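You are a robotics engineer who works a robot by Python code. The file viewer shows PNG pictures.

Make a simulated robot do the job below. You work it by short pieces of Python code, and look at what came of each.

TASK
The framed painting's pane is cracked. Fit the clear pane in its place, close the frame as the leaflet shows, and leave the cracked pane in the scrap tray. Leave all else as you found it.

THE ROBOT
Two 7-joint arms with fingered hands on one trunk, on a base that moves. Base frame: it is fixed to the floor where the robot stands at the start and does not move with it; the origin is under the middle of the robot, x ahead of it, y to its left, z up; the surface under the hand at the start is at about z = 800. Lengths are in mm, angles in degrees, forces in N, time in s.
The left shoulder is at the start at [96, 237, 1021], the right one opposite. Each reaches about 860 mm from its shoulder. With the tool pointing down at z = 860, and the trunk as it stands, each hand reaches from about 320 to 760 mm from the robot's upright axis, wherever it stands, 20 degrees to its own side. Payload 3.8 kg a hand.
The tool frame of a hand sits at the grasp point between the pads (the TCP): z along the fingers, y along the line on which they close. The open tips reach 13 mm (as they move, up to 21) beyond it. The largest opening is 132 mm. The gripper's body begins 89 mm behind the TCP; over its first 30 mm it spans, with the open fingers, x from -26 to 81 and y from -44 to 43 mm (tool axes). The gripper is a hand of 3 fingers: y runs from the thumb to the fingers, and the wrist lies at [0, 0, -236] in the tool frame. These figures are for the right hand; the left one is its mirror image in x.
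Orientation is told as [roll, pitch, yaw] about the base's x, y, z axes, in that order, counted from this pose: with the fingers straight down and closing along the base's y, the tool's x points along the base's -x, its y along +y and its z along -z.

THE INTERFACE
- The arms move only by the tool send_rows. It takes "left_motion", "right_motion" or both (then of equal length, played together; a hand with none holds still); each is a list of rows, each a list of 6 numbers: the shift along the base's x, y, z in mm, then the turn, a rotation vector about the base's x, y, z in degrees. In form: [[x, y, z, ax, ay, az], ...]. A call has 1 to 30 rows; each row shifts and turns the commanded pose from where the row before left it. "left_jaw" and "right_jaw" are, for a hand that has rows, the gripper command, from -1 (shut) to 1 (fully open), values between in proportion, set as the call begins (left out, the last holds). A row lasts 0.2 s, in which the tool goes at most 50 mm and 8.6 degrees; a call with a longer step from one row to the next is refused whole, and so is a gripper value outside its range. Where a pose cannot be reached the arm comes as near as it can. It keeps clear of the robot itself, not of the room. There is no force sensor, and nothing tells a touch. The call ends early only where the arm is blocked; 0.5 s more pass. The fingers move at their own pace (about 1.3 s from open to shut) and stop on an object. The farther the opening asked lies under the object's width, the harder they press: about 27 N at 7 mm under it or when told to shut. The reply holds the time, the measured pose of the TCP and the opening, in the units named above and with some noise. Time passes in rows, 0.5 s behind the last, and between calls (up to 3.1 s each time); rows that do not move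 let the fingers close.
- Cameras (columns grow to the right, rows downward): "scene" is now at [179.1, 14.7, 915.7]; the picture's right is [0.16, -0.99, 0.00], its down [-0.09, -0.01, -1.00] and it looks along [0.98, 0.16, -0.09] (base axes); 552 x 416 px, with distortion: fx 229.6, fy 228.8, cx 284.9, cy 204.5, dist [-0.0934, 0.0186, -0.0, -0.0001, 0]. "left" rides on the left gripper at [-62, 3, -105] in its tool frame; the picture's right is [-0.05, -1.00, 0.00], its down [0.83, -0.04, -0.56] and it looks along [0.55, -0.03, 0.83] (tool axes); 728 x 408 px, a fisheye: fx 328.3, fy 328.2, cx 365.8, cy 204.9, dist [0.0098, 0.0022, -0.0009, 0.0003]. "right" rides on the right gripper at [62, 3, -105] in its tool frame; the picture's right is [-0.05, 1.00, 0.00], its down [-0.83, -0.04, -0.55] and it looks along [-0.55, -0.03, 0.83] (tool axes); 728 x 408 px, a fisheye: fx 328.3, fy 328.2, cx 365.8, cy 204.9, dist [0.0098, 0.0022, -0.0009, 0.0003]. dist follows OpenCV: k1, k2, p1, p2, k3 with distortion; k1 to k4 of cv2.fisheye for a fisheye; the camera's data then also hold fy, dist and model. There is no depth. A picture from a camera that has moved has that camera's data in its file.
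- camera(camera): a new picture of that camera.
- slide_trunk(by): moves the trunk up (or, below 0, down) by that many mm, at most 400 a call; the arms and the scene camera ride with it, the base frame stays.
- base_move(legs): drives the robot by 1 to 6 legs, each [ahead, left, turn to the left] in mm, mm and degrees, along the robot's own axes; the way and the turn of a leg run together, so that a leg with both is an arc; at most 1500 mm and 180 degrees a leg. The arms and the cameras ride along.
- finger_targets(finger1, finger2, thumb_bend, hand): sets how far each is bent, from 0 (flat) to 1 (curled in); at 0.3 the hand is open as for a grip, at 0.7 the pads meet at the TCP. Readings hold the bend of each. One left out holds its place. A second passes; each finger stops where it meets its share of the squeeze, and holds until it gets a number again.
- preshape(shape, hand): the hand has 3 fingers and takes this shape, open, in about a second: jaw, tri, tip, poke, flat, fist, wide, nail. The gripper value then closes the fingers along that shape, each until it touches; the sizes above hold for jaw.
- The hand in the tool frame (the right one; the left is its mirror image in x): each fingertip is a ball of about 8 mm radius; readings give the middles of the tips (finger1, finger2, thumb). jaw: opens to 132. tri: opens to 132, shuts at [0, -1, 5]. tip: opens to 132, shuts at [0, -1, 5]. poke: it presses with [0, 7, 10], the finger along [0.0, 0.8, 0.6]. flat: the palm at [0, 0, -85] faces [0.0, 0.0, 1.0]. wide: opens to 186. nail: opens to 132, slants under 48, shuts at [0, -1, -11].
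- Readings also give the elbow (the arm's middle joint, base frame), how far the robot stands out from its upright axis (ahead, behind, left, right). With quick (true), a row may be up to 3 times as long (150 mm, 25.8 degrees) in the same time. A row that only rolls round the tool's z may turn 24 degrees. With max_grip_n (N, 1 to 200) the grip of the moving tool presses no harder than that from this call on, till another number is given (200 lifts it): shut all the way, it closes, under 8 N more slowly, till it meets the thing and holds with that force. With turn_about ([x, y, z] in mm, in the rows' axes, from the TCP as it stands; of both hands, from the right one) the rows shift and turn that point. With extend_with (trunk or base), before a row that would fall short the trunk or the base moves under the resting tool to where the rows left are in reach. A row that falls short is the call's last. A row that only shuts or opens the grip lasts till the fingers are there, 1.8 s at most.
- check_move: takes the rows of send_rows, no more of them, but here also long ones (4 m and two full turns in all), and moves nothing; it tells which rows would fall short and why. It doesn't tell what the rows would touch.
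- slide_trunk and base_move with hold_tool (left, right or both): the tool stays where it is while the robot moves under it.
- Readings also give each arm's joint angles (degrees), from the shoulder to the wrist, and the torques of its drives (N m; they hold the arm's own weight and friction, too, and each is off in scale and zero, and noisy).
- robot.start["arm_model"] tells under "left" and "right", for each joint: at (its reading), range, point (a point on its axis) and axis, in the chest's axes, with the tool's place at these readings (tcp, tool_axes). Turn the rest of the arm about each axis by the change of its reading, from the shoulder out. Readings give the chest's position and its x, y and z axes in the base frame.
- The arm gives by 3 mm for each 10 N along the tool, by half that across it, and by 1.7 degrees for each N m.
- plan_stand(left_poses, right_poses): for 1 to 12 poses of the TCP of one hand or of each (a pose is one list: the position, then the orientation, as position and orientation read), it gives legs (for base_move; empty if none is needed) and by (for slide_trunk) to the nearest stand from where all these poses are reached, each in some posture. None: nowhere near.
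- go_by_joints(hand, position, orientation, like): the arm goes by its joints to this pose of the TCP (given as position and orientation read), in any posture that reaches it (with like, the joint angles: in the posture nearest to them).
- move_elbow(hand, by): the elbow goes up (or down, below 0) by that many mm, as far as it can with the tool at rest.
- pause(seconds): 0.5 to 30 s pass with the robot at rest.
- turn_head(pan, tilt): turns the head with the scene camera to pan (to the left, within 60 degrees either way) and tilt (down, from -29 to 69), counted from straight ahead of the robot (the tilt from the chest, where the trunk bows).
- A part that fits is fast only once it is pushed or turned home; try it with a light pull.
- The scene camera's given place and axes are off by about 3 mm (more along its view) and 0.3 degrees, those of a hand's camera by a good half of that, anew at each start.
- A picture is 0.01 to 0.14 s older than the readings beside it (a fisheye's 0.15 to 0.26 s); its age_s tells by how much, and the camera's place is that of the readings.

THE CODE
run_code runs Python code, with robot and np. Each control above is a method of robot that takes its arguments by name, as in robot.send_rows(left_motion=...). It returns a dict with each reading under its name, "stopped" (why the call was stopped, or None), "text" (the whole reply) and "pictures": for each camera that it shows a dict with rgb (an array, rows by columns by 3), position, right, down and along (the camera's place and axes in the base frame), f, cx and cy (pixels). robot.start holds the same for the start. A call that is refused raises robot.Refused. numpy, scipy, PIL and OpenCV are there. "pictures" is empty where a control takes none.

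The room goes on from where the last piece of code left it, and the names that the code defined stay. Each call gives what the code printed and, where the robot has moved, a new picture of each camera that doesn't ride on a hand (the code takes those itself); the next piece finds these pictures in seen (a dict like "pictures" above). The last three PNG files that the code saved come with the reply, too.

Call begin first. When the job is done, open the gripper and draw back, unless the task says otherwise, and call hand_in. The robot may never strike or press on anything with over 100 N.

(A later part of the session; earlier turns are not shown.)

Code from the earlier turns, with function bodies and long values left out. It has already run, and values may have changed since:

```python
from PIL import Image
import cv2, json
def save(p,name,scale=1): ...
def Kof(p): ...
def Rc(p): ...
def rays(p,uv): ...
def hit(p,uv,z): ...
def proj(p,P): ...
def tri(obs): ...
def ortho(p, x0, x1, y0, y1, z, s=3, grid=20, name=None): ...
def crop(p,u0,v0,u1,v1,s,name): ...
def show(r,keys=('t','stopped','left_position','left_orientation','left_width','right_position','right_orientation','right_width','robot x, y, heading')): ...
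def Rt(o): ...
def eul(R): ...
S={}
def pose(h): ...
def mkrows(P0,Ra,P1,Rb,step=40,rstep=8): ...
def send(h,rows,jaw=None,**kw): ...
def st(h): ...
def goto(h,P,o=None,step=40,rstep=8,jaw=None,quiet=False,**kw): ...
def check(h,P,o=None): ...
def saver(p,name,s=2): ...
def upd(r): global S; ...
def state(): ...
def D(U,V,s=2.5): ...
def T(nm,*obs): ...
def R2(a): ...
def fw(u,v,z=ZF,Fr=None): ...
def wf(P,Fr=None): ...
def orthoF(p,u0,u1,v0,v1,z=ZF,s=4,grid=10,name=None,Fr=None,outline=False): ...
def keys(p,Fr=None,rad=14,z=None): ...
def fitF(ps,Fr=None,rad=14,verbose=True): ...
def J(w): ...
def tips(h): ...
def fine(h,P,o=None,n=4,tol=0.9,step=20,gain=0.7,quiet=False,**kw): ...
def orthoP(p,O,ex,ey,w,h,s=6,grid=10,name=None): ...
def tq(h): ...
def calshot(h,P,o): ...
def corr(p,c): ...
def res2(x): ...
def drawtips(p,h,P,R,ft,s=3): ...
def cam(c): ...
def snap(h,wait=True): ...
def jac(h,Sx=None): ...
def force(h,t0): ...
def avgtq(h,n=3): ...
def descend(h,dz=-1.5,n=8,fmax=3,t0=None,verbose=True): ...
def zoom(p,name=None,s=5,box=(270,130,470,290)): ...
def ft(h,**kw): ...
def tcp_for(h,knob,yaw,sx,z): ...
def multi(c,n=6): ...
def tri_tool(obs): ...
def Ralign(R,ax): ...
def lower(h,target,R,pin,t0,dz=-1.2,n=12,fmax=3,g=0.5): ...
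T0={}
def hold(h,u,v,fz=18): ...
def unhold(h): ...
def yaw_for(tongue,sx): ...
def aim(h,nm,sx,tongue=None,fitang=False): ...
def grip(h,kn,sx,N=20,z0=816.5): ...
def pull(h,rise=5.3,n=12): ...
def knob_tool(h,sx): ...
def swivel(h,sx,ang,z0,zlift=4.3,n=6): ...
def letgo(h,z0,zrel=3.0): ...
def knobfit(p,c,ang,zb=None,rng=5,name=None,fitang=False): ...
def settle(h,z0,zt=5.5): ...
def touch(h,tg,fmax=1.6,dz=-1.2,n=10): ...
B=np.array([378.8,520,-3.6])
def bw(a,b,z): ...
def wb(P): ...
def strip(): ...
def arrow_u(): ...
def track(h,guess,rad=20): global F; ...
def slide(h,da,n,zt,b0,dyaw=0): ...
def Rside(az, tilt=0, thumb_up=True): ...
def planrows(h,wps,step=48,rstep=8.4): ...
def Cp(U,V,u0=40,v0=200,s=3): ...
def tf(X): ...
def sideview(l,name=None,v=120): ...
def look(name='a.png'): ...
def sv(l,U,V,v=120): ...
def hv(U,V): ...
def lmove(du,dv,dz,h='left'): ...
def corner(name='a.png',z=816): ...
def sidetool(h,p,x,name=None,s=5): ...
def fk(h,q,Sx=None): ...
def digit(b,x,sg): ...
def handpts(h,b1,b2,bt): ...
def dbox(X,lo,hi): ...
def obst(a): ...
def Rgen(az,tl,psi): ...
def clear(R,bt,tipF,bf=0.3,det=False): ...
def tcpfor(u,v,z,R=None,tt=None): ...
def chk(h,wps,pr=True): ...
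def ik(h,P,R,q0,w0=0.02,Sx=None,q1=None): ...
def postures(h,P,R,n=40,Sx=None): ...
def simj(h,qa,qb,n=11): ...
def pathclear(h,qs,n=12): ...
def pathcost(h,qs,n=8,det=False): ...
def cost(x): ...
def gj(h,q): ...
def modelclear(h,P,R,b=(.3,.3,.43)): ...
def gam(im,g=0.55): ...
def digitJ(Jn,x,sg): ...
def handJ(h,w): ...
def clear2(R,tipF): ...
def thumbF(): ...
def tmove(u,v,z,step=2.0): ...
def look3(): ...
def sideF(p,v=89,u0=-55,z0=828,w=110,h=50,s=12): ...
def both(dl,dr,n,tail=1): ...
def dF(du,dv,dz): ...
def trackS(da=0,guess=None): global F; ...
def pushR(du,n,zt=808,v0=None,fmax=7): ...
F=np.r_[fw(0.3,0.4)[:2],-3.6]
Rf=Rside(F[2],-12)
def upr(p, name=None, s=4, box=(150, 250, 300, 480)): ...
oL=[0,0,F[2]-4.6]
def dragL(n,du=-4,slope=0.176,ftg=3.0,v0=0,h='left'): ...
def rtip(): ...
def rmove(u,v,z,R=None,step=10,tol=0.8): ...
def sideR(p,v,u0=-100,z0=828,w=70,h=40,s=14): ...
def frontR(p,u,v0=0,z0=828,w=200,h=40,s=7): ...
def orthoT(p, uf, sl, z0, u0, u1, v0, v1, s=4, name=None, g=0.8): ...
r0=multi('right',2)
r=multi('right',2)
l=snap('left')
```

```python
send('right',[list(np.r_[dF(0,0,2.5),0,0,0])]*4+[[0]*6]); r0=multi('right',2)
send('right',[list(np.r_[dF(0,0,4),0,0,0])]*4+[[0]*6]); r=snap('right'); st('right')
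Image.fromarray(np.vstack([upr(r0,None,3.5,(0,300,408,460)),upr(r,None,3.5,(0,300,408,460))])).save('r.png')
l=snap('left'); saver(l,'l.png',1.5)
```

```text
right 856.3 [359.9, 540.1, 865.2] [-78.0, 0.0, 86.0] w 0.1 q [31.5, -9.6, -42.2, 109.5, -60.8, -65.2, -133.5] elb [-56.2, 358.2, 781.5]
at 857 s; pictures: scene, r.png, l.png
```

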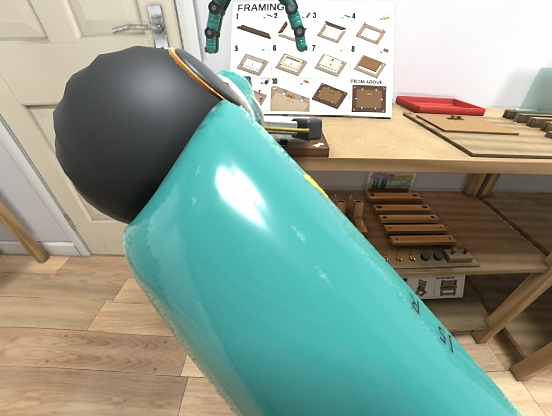

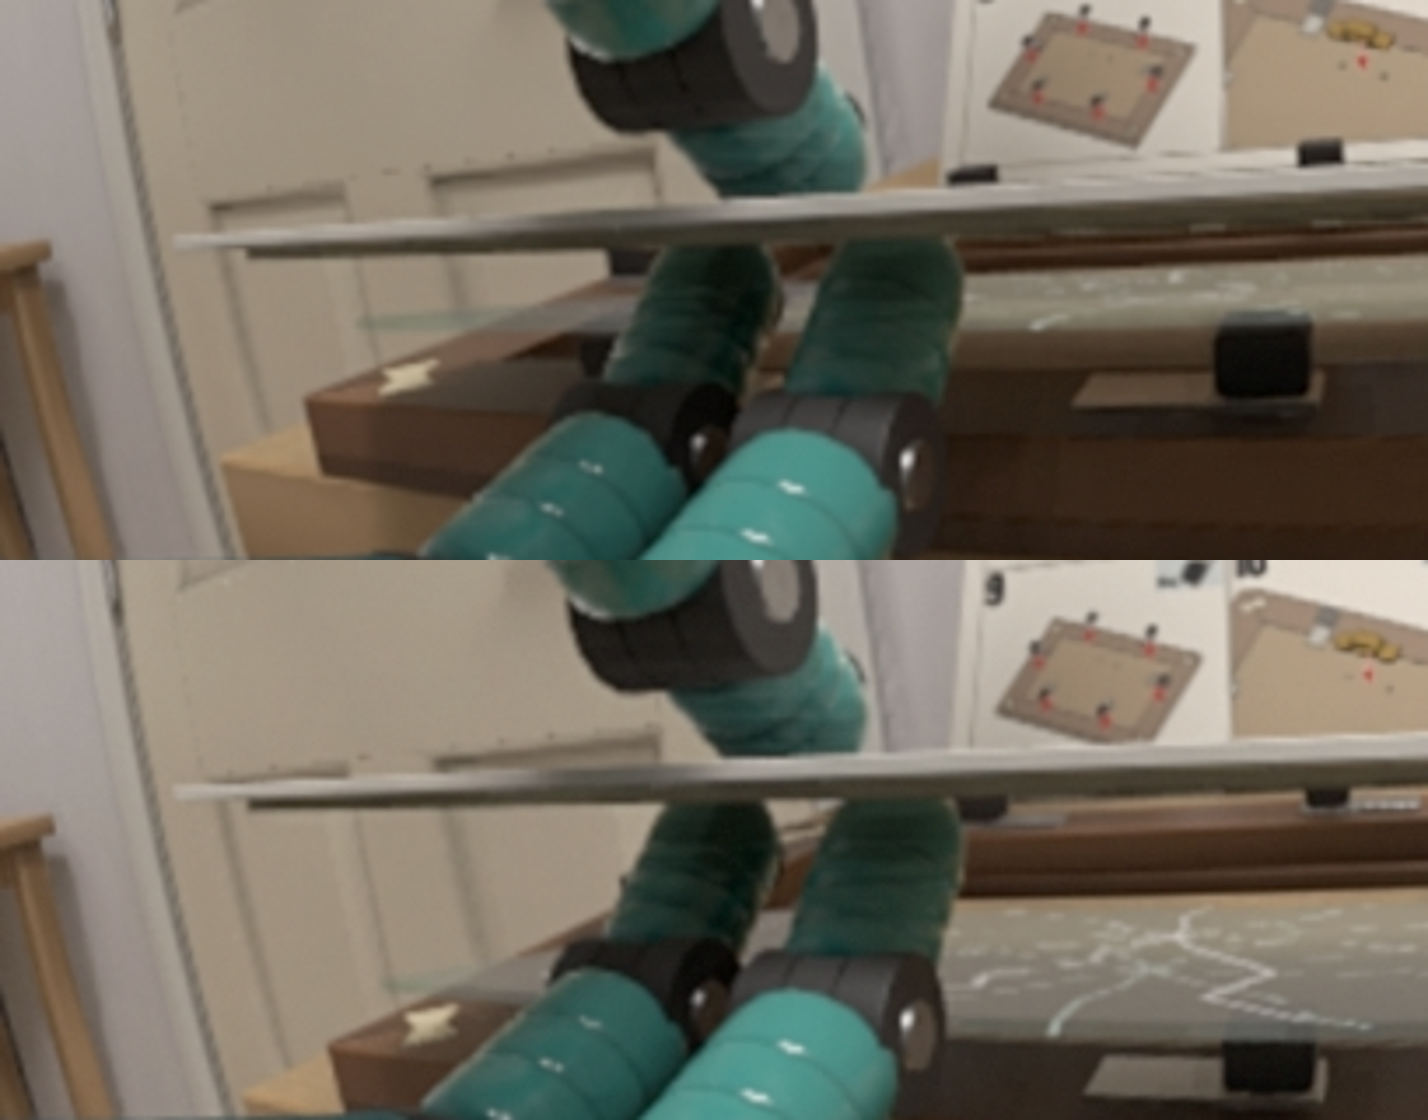

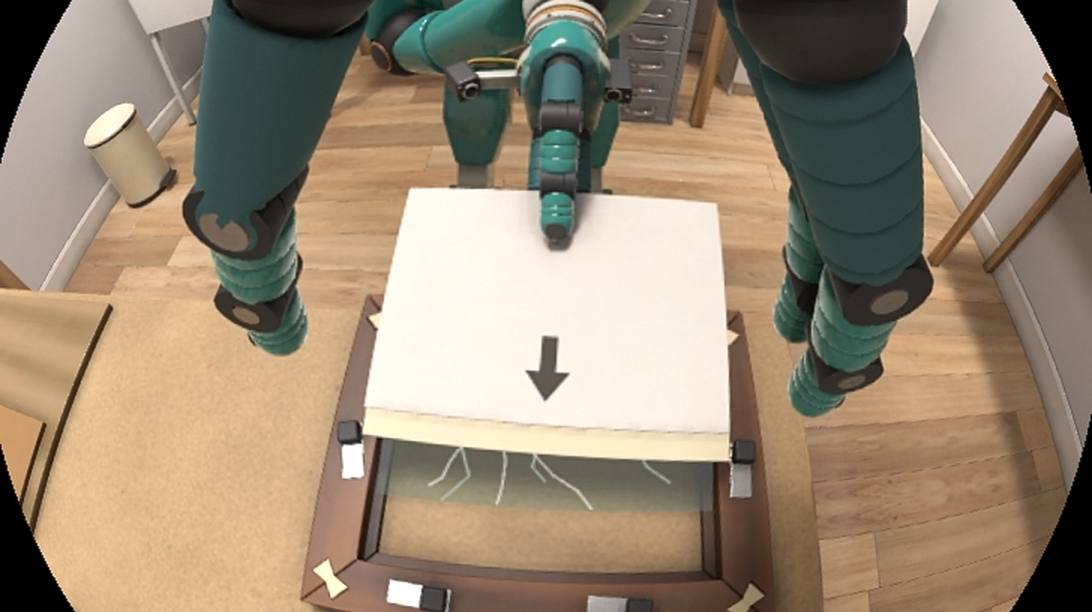

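```python
Rk=Rside(B[2]+0.5,-2)
wps=[(fw(-118,0,878),Rside(F[2],-3),10),(bw(-23,-215,875),Rk,22),(bw(-22,-215,822),Rk,12)]
chk('right',[w[:2] for w in wps])
send('right',planrows('right',wps,rstep=2.5)); st('right')
goto('left',bw(60,-170,960),[0,0,F[2]],step=40,quiet=True)
r=snap('right'); upr(r,'r.png',3.5,(0,300,408,480)); l=cam('left'); saver(l,'l.png',1.5)
```

```text
4 every row is in reach
right 861.4 [341.3, 308.4, 819.8] [-87.8, 0.4, 87.0] w 0.1 q [12.4, 23.2, -24.7, 124.3, -55.0, -39.5, -114.3] elb [-146.7, 163.1, 787.7]
at 863 s; pictures: scene, r.png, l.png
```

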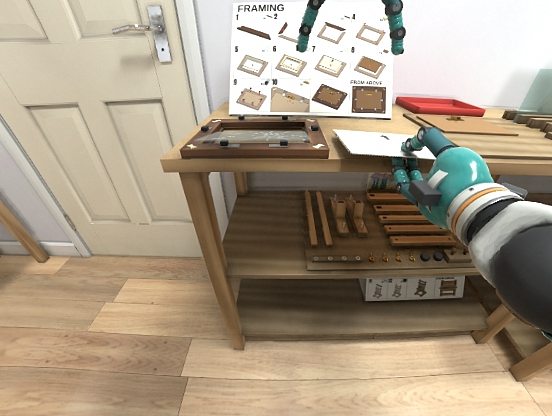

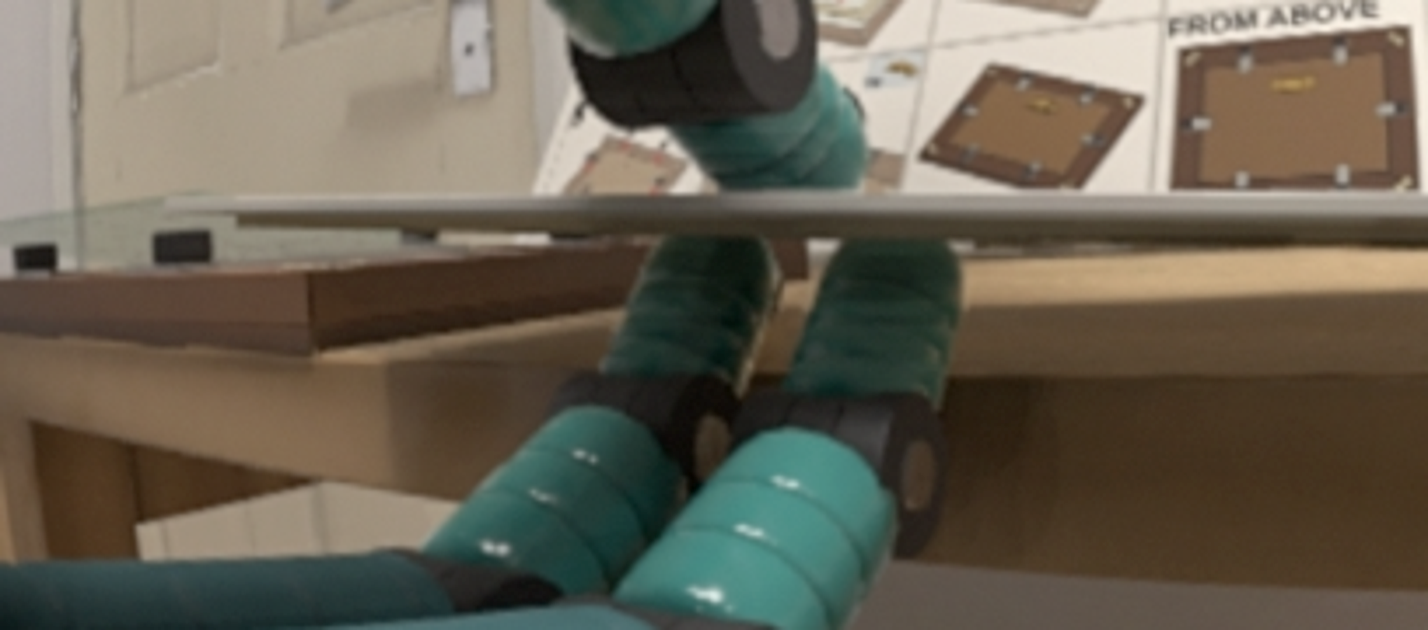

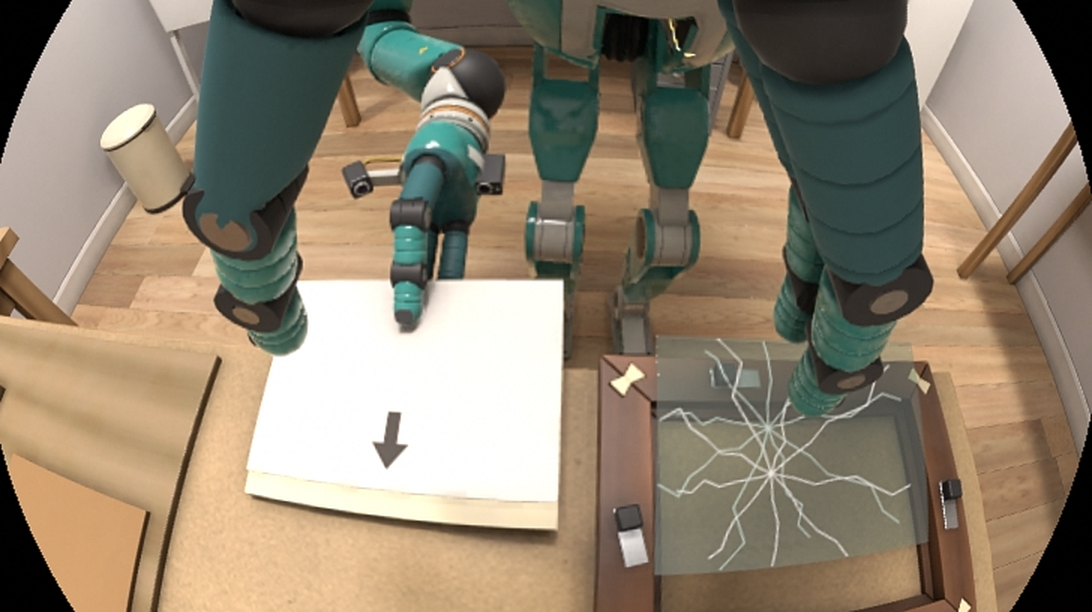

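```python
T0['right']=avgtq('right',1)
goto('right',bw(-22,-215,808),Rside(B[2]+0.5,-1),step=4,quiet=True); fine('right',bw(-22,-215,803.2),Rside(B[2]+0.5,0),step=2,n=2); print(force('right',T0['right']))
r0=snap('right')
send('right',[[0]*6]*2,jaw=J(8)); send('right',[[0]*6]*3,jaw=J(24))
r=snap('right'); Image.fromarray(np.vstack([upr(r0,None,3.5,(0,300,408,440)),upr(r,None,3.5,(0,300,408,440))])).save('r.png')
l=cam('left'); Image.fromarray(orthoF(l,-60,120,-330,-90,z=804.5,s=4.5,grid=10,Fr=B)).save('o1.png')
```

```text
right 866.9 [343.2, 305.6, 804.7] [-90.0, 0.0, 87.0] w 0.1 q [10.4, 20.3, -23.2, 119.0, -65.0, -33.4, -105.5] elb [-154.1, 175.8, 788.9]
[2.18 0.16 1.24]
at 870 s; pictures: scene, r.png, o1.png
```

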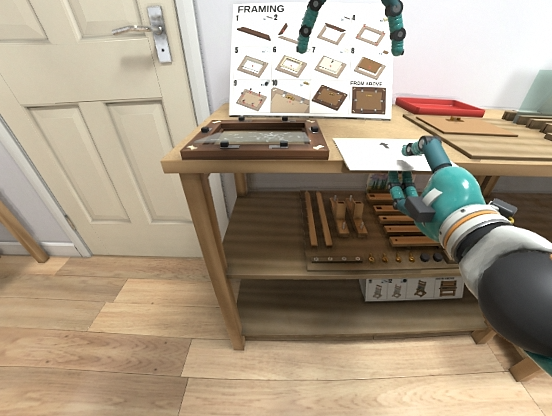

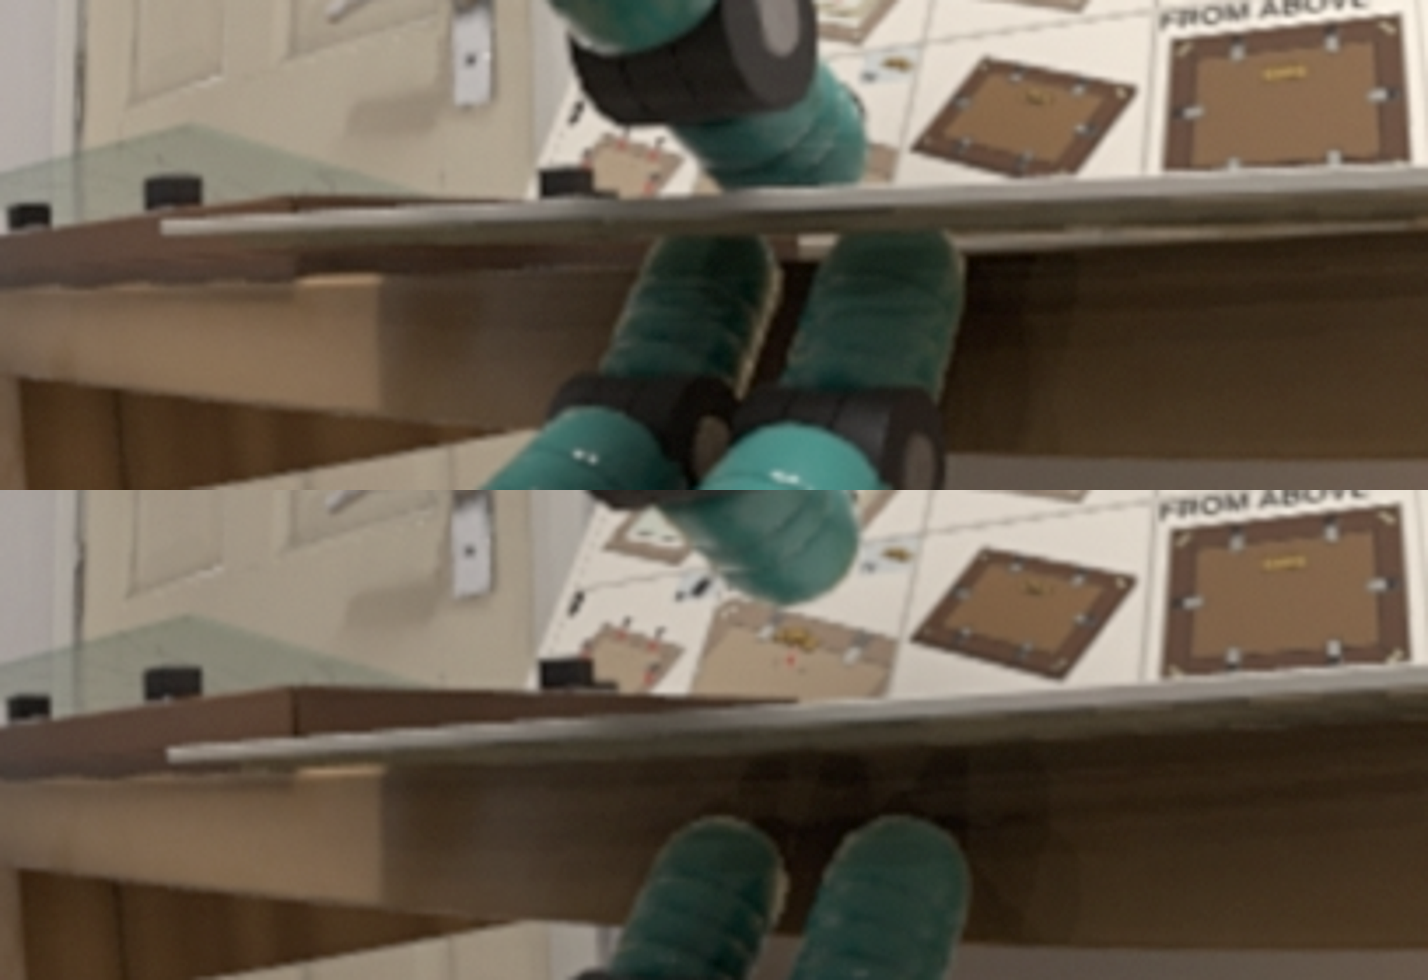

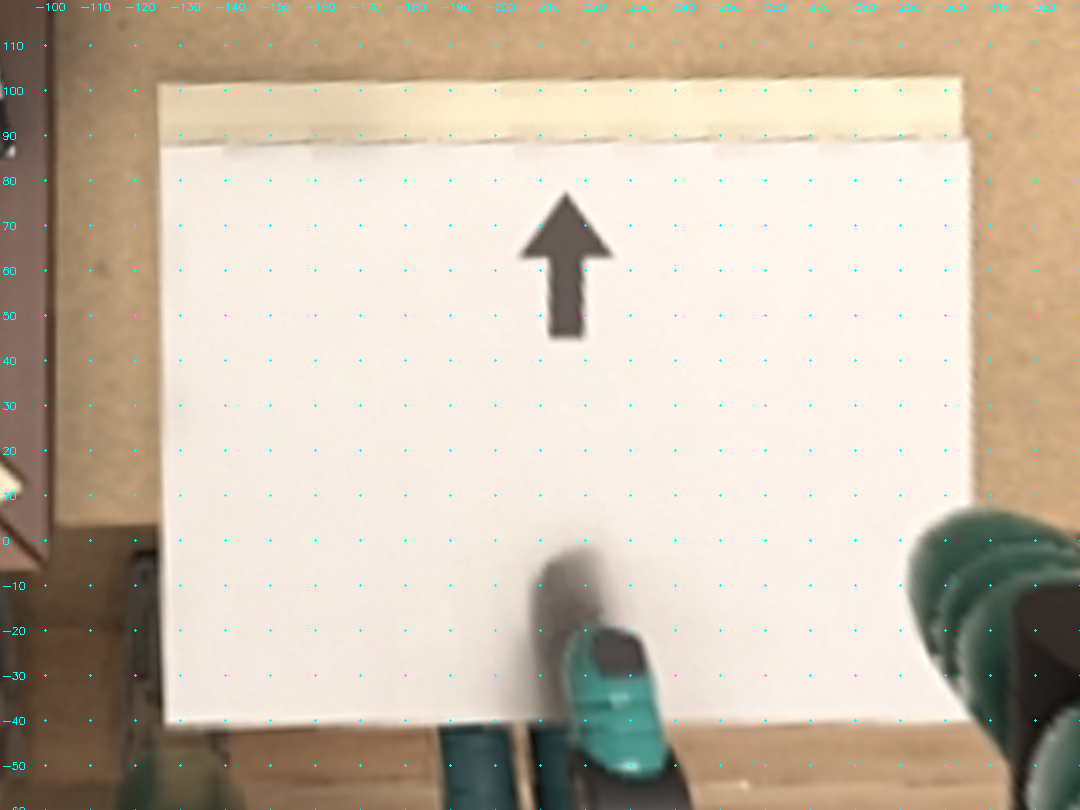

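```python
goto('right',bw(-85,-215,804),step=15,quiet=True)
send('right',planrows('right',[(bw(-90,-150,850),Rside(F[2],-8)),(fw(-165,0,850),Rside(F[2],-14))],step=35)); st('right')
goto('left',fw(-15,0,900),oL,step=40,quiet=True); goto('left',fw(-15,0,845),oL,step=20,quiet=True); fine('left',fw(-15,0,835),oL,step=6)
touch('left',fw(-15,0,830),fmax=1.6,dz=-1.0,n=12)
dragL(4,du=-4.5,slope=0.19,ftg=2.5)
send('left',[[0,0,4,0,0,0]]*2+[[0,0,15,0,0,0]]*2)
goto('left',fw(0,0,950),[0,0,F[2]],step=30,quiet=True)
l=snap('left'); l=multi('left',2); orthoT(l,11,0.25,807.2,-160,60,-125,125,s=4,name='o1.png');
r=multi('right',2); upr(r,'r.png',3.5,(0,280,408,460));
```

```text
right 873.7 [308.4, 543.7, 853.0] [-76.2, 0.2, 86.5] w 24.2 q [25.5, -7.5, -49.7, 114.5, -63.8, -69.5, -132.3] elb [-87.2, 347.2, 780.6]
left 879.2 [459.7, 532.1, 835.8] [-0.2, 0.3, -8.1] w 131.7 q [101.7, 30.6, -63.9, 60.7, -100.9, 92.6, -44.4] elb [261.5, 756.6, 1062.0]
touch [458.6, 532.9, 829.3] [0.32 0.45 1.81] err [-0.47  0.01]
[-20.    0.  829.4] [ 0.9 -0.4  1.3]
[-23.6  -0.6 829.6] [ 1.2 -0.2  2.5]
[-28.1   0.1 830.3] [ 1.4 -0.5  2.1]
[-32.1   0.  830.3] [1.6 0.1 2.6]
at 889 s; pictures: scene, o1.png, r.png
```

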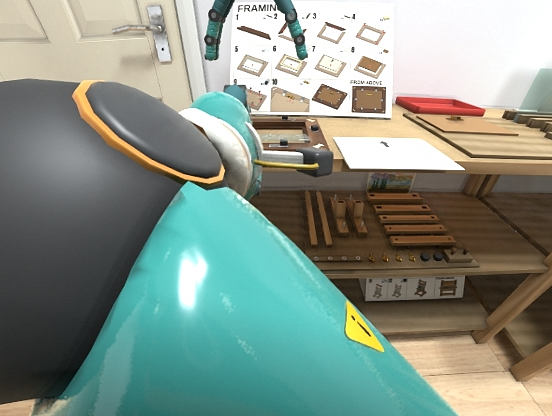

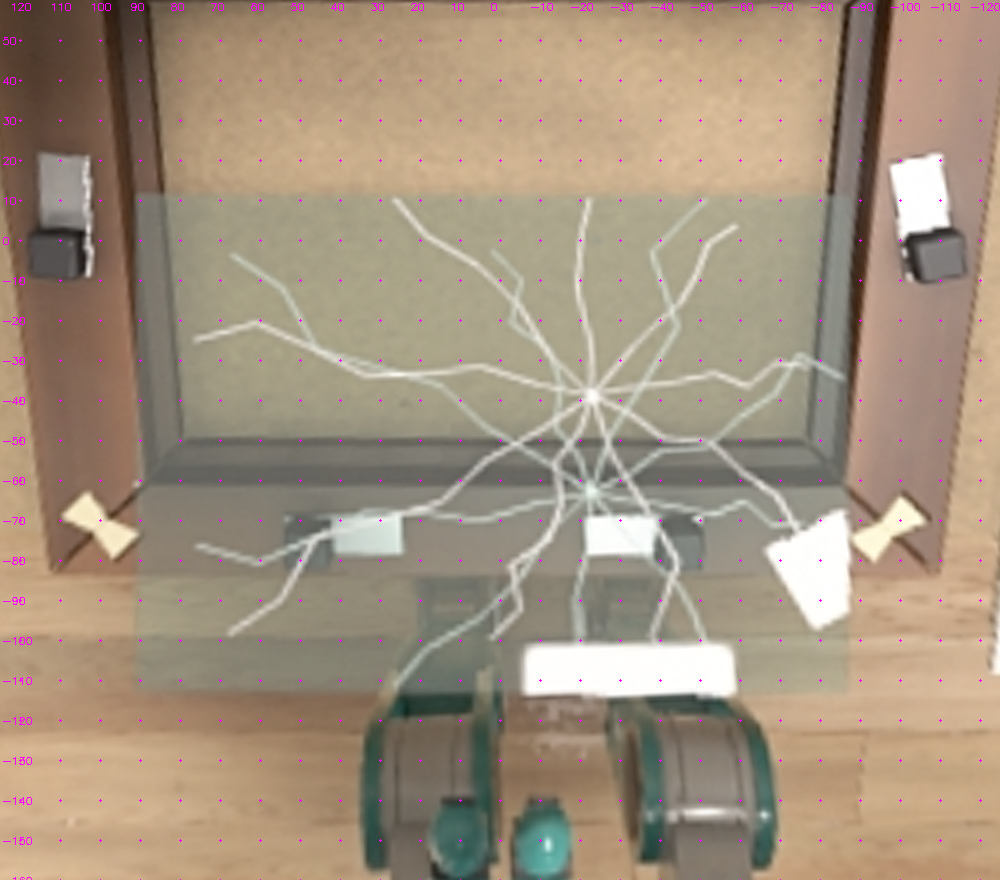

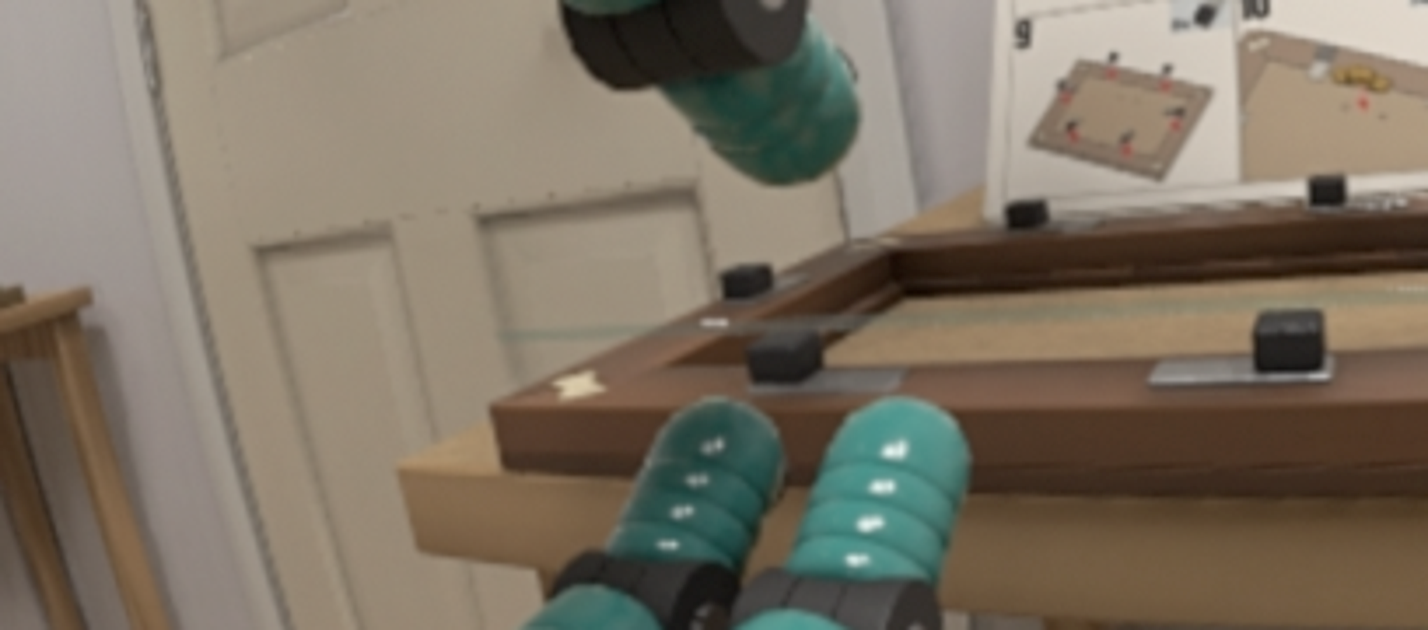

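```python
Rf=Rside(F[2],-14)
send('right',[[0]*6]*3,jaw=J(13))
fine('right',fw(-128,2,840.8),Rf,step=12); r0=snap('right')
fine('right',fw(-106.5,2,835.3),Rf,step=5); r1=snap('right')
print(tf(pose('right')[0]))
Image.fromarray(np.vstack([upr(r0,None,3.5,(0,300,408,440)),upr(r1,None,3.5,(0,300,408,440))])).save('r.png')
l=cam('left'); orthoT(l,11,0.25,807.2,-160,60,-125,125,s=4,name='o1.png');
```

```text
right 893.0 [345.6, 542.2, 841.0] [-75.7, -0.3, 86.2] w 13.7 q [29.7, -7.8, -44.4, 109.2, -60.2, -66.5, -130.8] elb [-67.3, 349.2, 781.4]
right 896.5 [366.7, 541.0, 835.0] [-76.0, 0.0, 86.6] w 13.7 q [32.3, -7.5, -42.0, 105.7, -58.8, -64.5, -129.7] elb [-47.8, 348.6, 782.6]
[-107.6    2.4  835.1]
at 897 s; pictures: scene, r.png, o1.png
```

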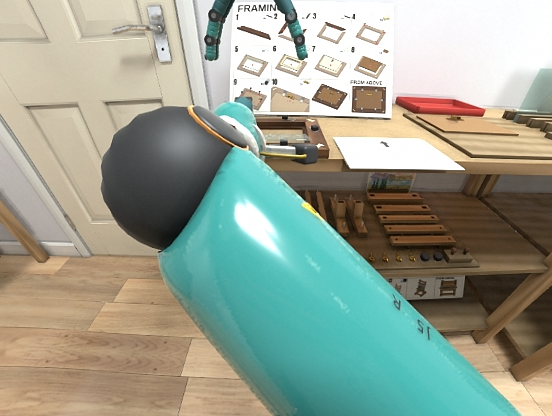

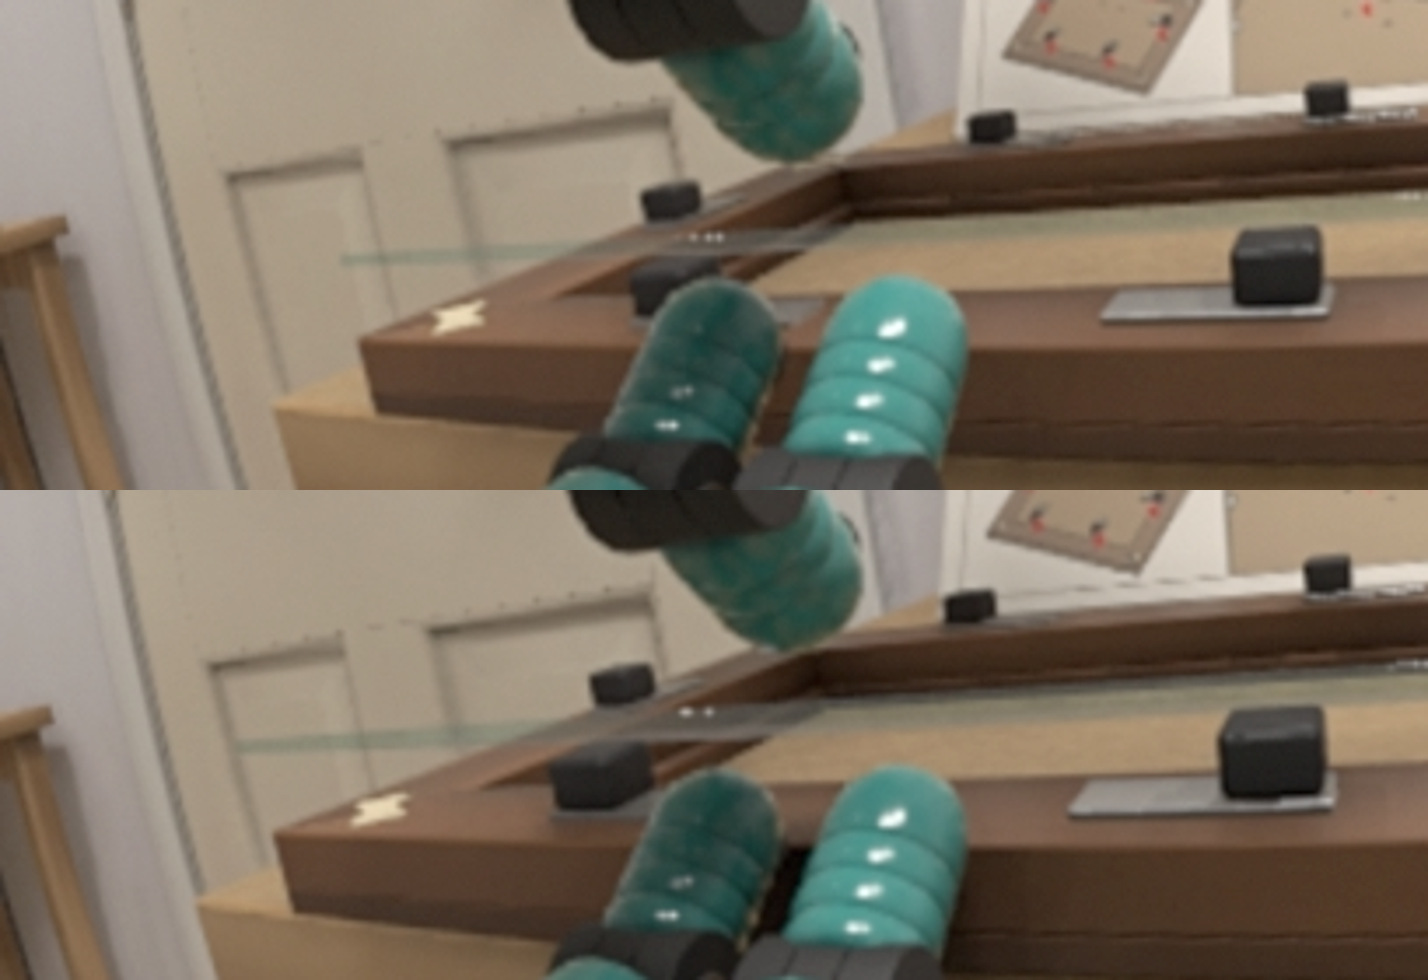

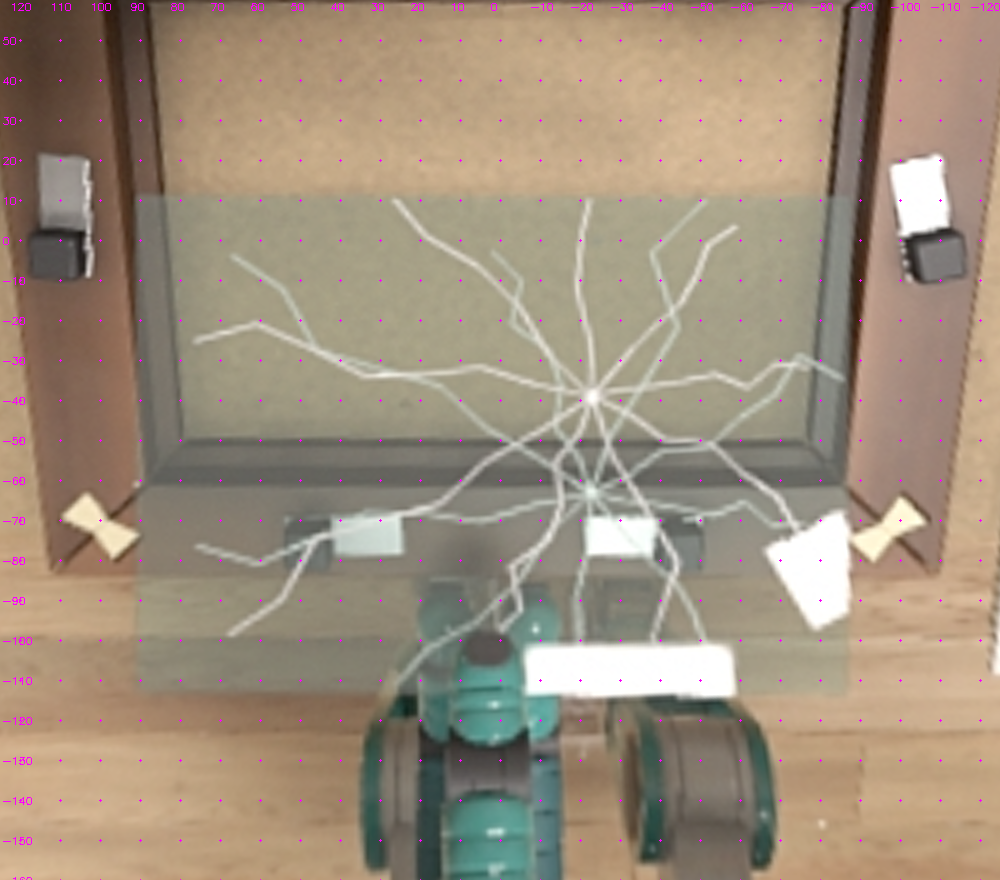

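```python
send('right',[list(np.r_[dF(1.2,0,-0.3),0,0,0])]*2+[[0]*6])
send('right',[[0]*6]*7,jaw=-1,max_grip_n=22); st('right'); print(S['right_fingertips'])
r0=snap('right')
send('right',[list(np.r_[dF(0,0,3),0,0,0])]*5+[[0]*6]); r1=snap('right'); st('right')
Image.fromarray(np.vstack([upr(r0,None,3.5,(0,300,408,440)),upr(r1,None,3.5,(0,300,408,440))])).save('r.png')
```

```text
right 899.7 [368.4, 542.3, 834.8] [-76.0, 0.0, 86.6] w 0.1 q [32.5, -7.4, -41.7, 105.7, -58.5, -64.5, -129.8] elb [-47.5, 348.0, 779.5]
[[11.7, 5.2, 4.9], [-12.7, 6.1, 5.1], [0.3, -7.6, 3.4]]
right 902.0 [369.6, 541.1, 850.3] [-76.0, 0.0, 86.6] w 0.1 q [33.2, -8.2, -41.4, 107.4, -57.5, -65.9, -132.3] elb [-41.7, 354.1, 785.8]
at 902 s; pictures: scene, r.png
```

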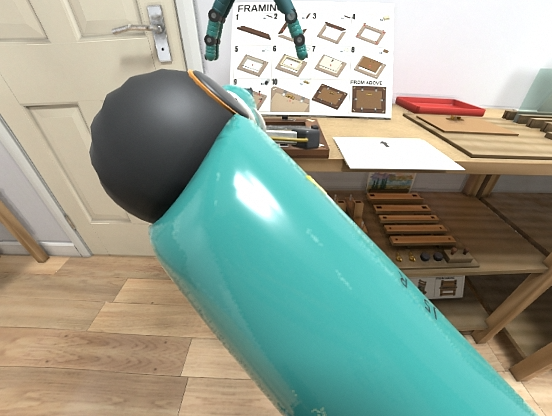

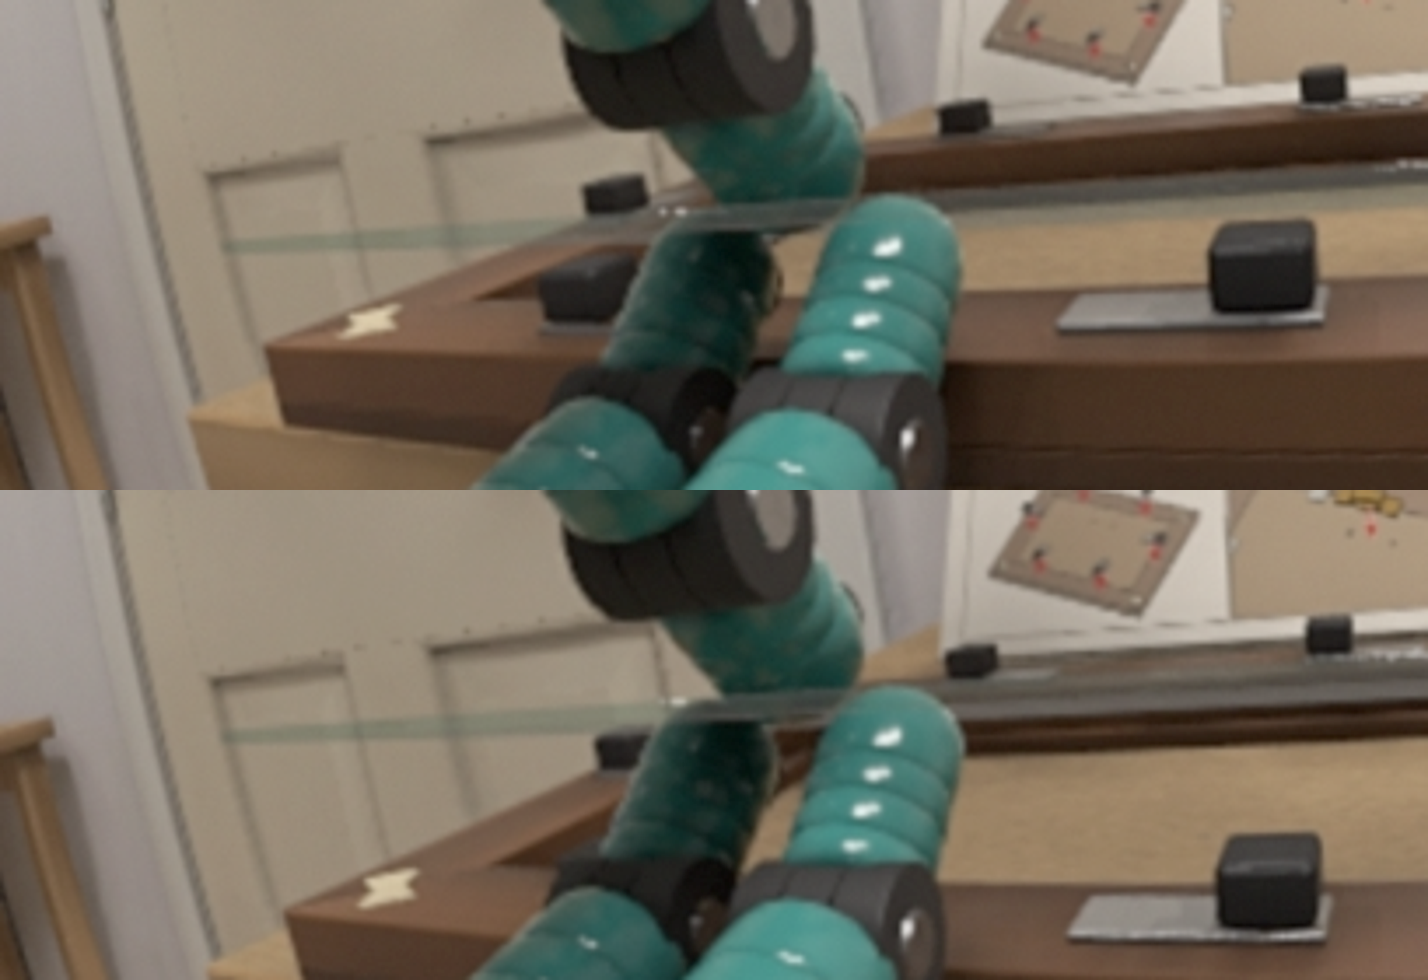

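```python
goto('left',[380,700,980],[0,0,0],step=40,quiet=True)
wps=[(fw(-108,0,885),Rf,10),(fw(-130,-120,930),Rside(F[2],-25),20),([370,300,980],Rside(-3,-40),25)]
chk('right',[w[:2] for w in wps])
send('right',planrows('right',wps,rstep=3)); st('right')
r=snap('right'); upr(r,'r.png',2,None)
```

```text
3 every row is in reach
right 908.9 [370.4, 300.8, 978.5] [-49.7, 0.2, 87.0] w 0.1 q [79.6, 69.4, -42.5, 137.1, 43.2, -93.5, -103.1] elb [115.7, 28.9, 1068.5]
at 909 s; pictures: scene, r.png
```

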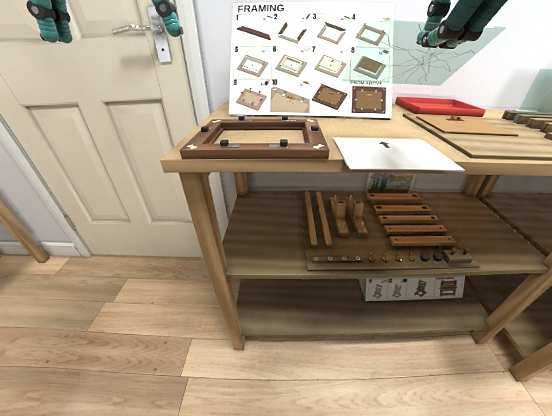

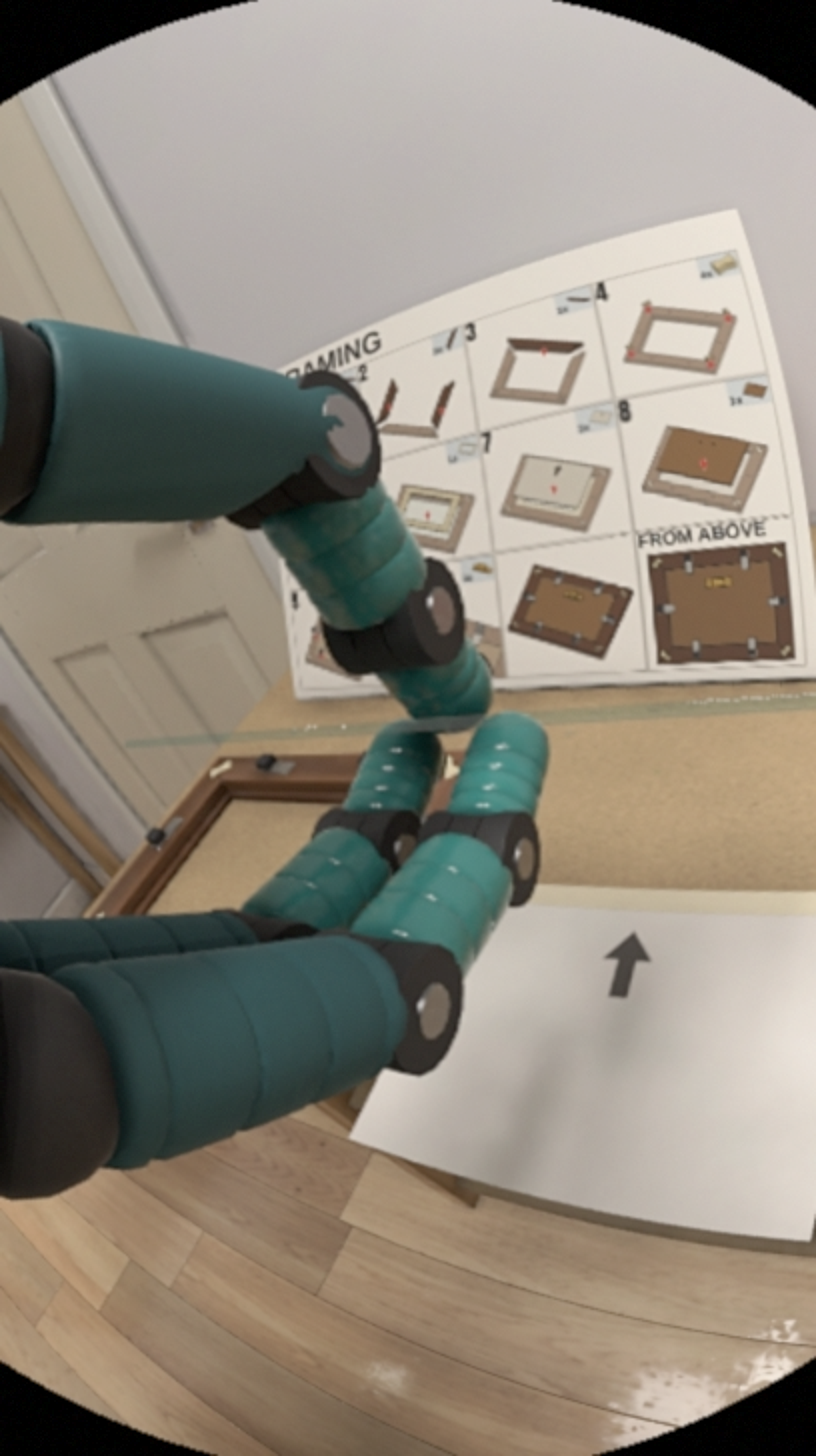

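```python
def basego(x,y,hd=None,**kw):
    bx,by,bh=S['robot x, y, heading']; d=R2(-bh)@[x-bx,y-by]
    r=upd(robot.base_move(legs=[[float(d[0]),float(d[1]),0.0 if hd is None else float(hd-bh)]],**kw)); print('base',r['stopped'],r['robot x, y, heading']); return r
basego(-40,230); st('right'); st('left')
upd(robot.turn_head(pan=-15,tilt=15))
s=cam('scene'); save(s,'s.png',2)
r=snap('right'); upr(r,'r.png',2,None)
```

```text
base None [-37.0, 231.9, -2.7]
right 912.6 [483.4, 19.2, 978.4] [-49.7, 0.2, 87.2] w 0.1 q [79.6, 69.3, -42.5, 137.2, 43.0, -93.6, -103.0] elb [230.5, -257.3, 1065.8]
left 912.6 [491.4, 420.6, 982.4] [0.3, 0.2, 0.1] w 132.1 q [105.1, 66.9, -59.3, 96.5, -82.3, 102.8, -32.1] elb [313.8, 648.2, 1148.3]
at 914 s; pictures: scene, s.png, r.png
```

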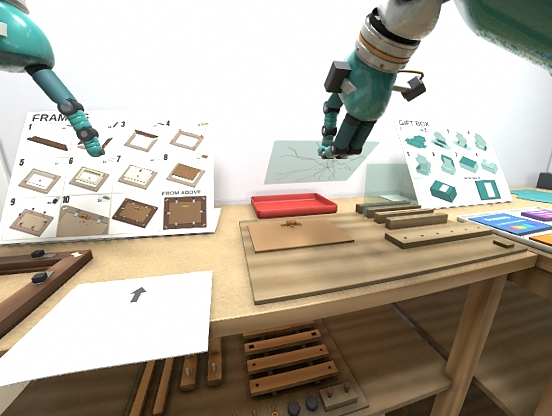

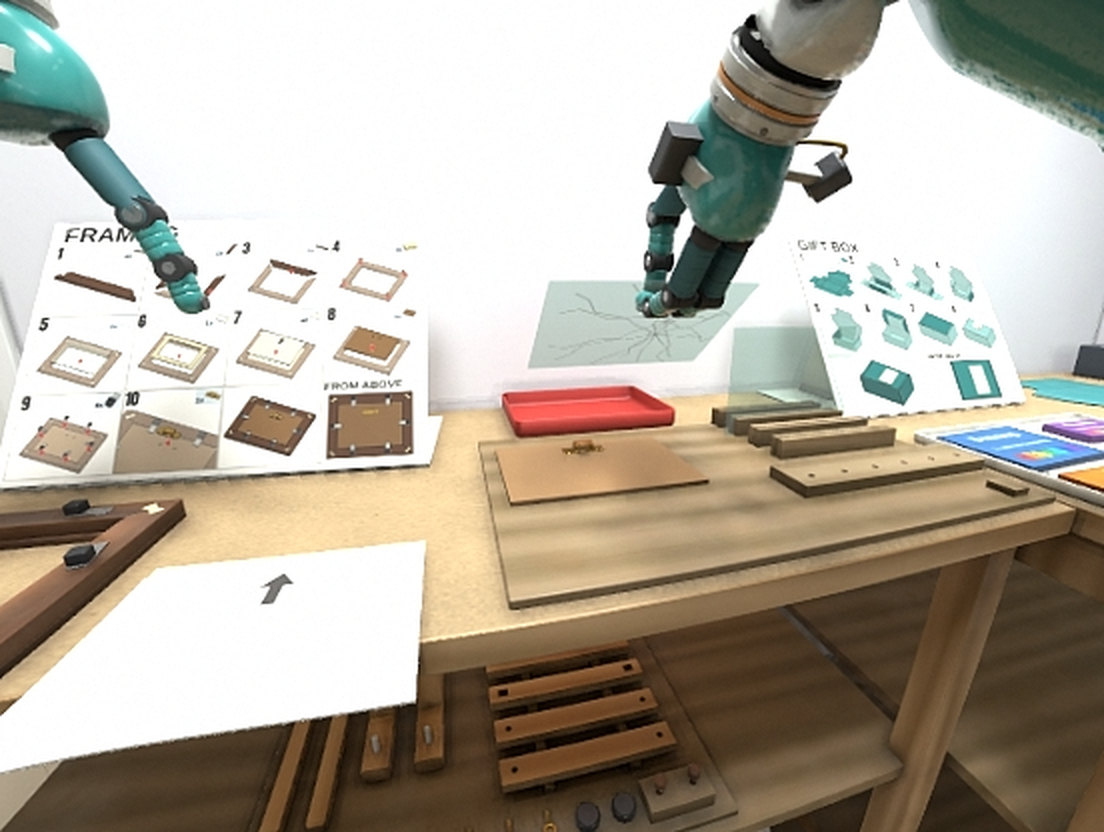

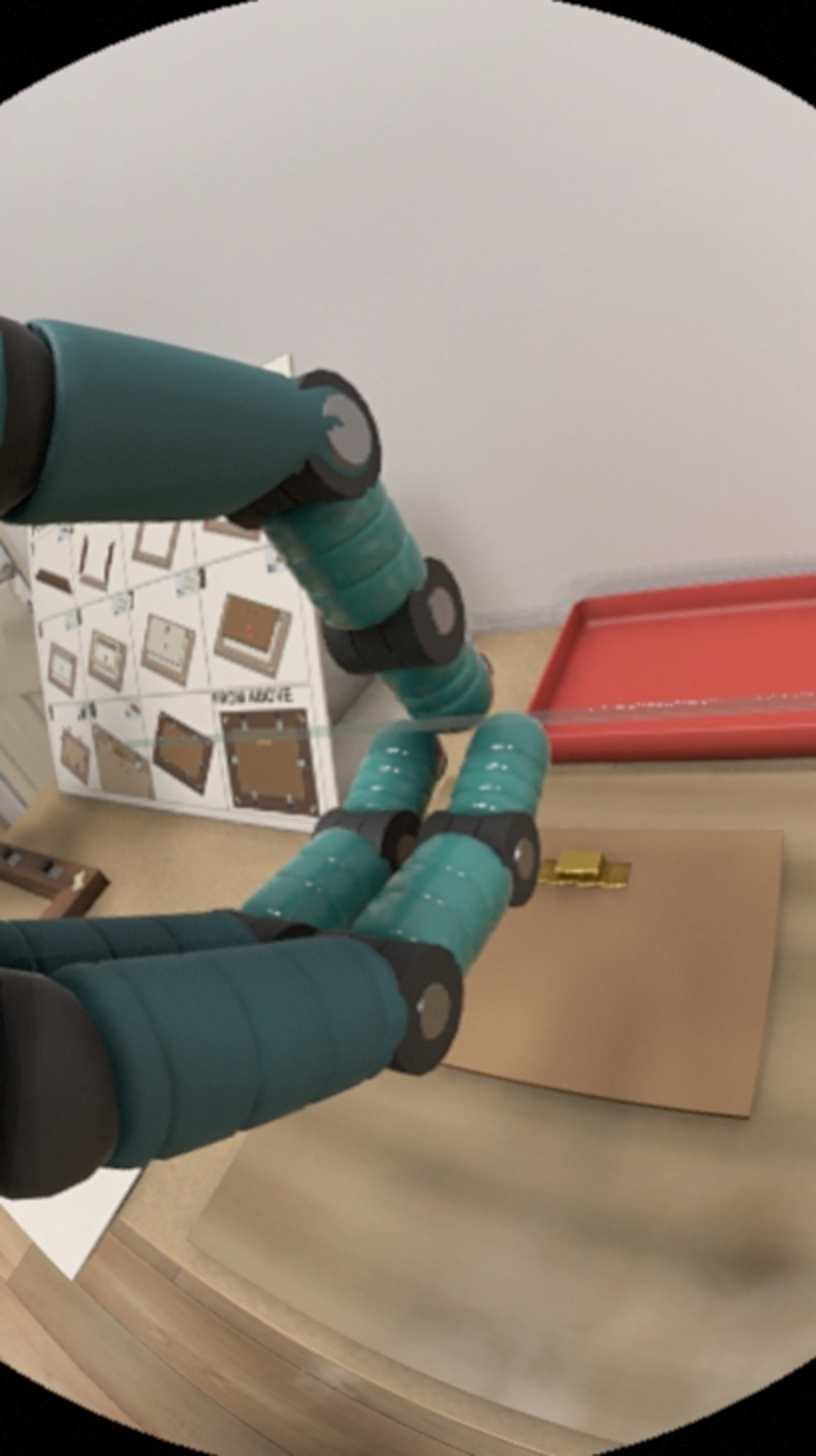

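```python
wps=[([500,350,1000],Rt([0,0,70])),([545,265,1000],Rt([0,0,125]))]
chk('left',wps)
send('left',planrows('left',wps),jaw=1); st('left')
l=snap('left'); saver(l,'l.png',1.5)
a=ortho(l,620,860,-160,140,826,3,20); b=ortho(r,620,860,-160,140,826,3,20)
Image.fromarray(np.vstack([a,b])).save('o1.png')
```

```text
4 every row is in reach
left 918.0 [545.6, 265.9, 1000.4] [-0.1, -0.2, 124.9] w 132.1 q [118.1, 40.0, -67.1, 68.3, -84.8, 102.5, 93.1] elb [365.8, 494.8, 1171.5]
at 918 s; pictures: scene, l.png, o1.png
```

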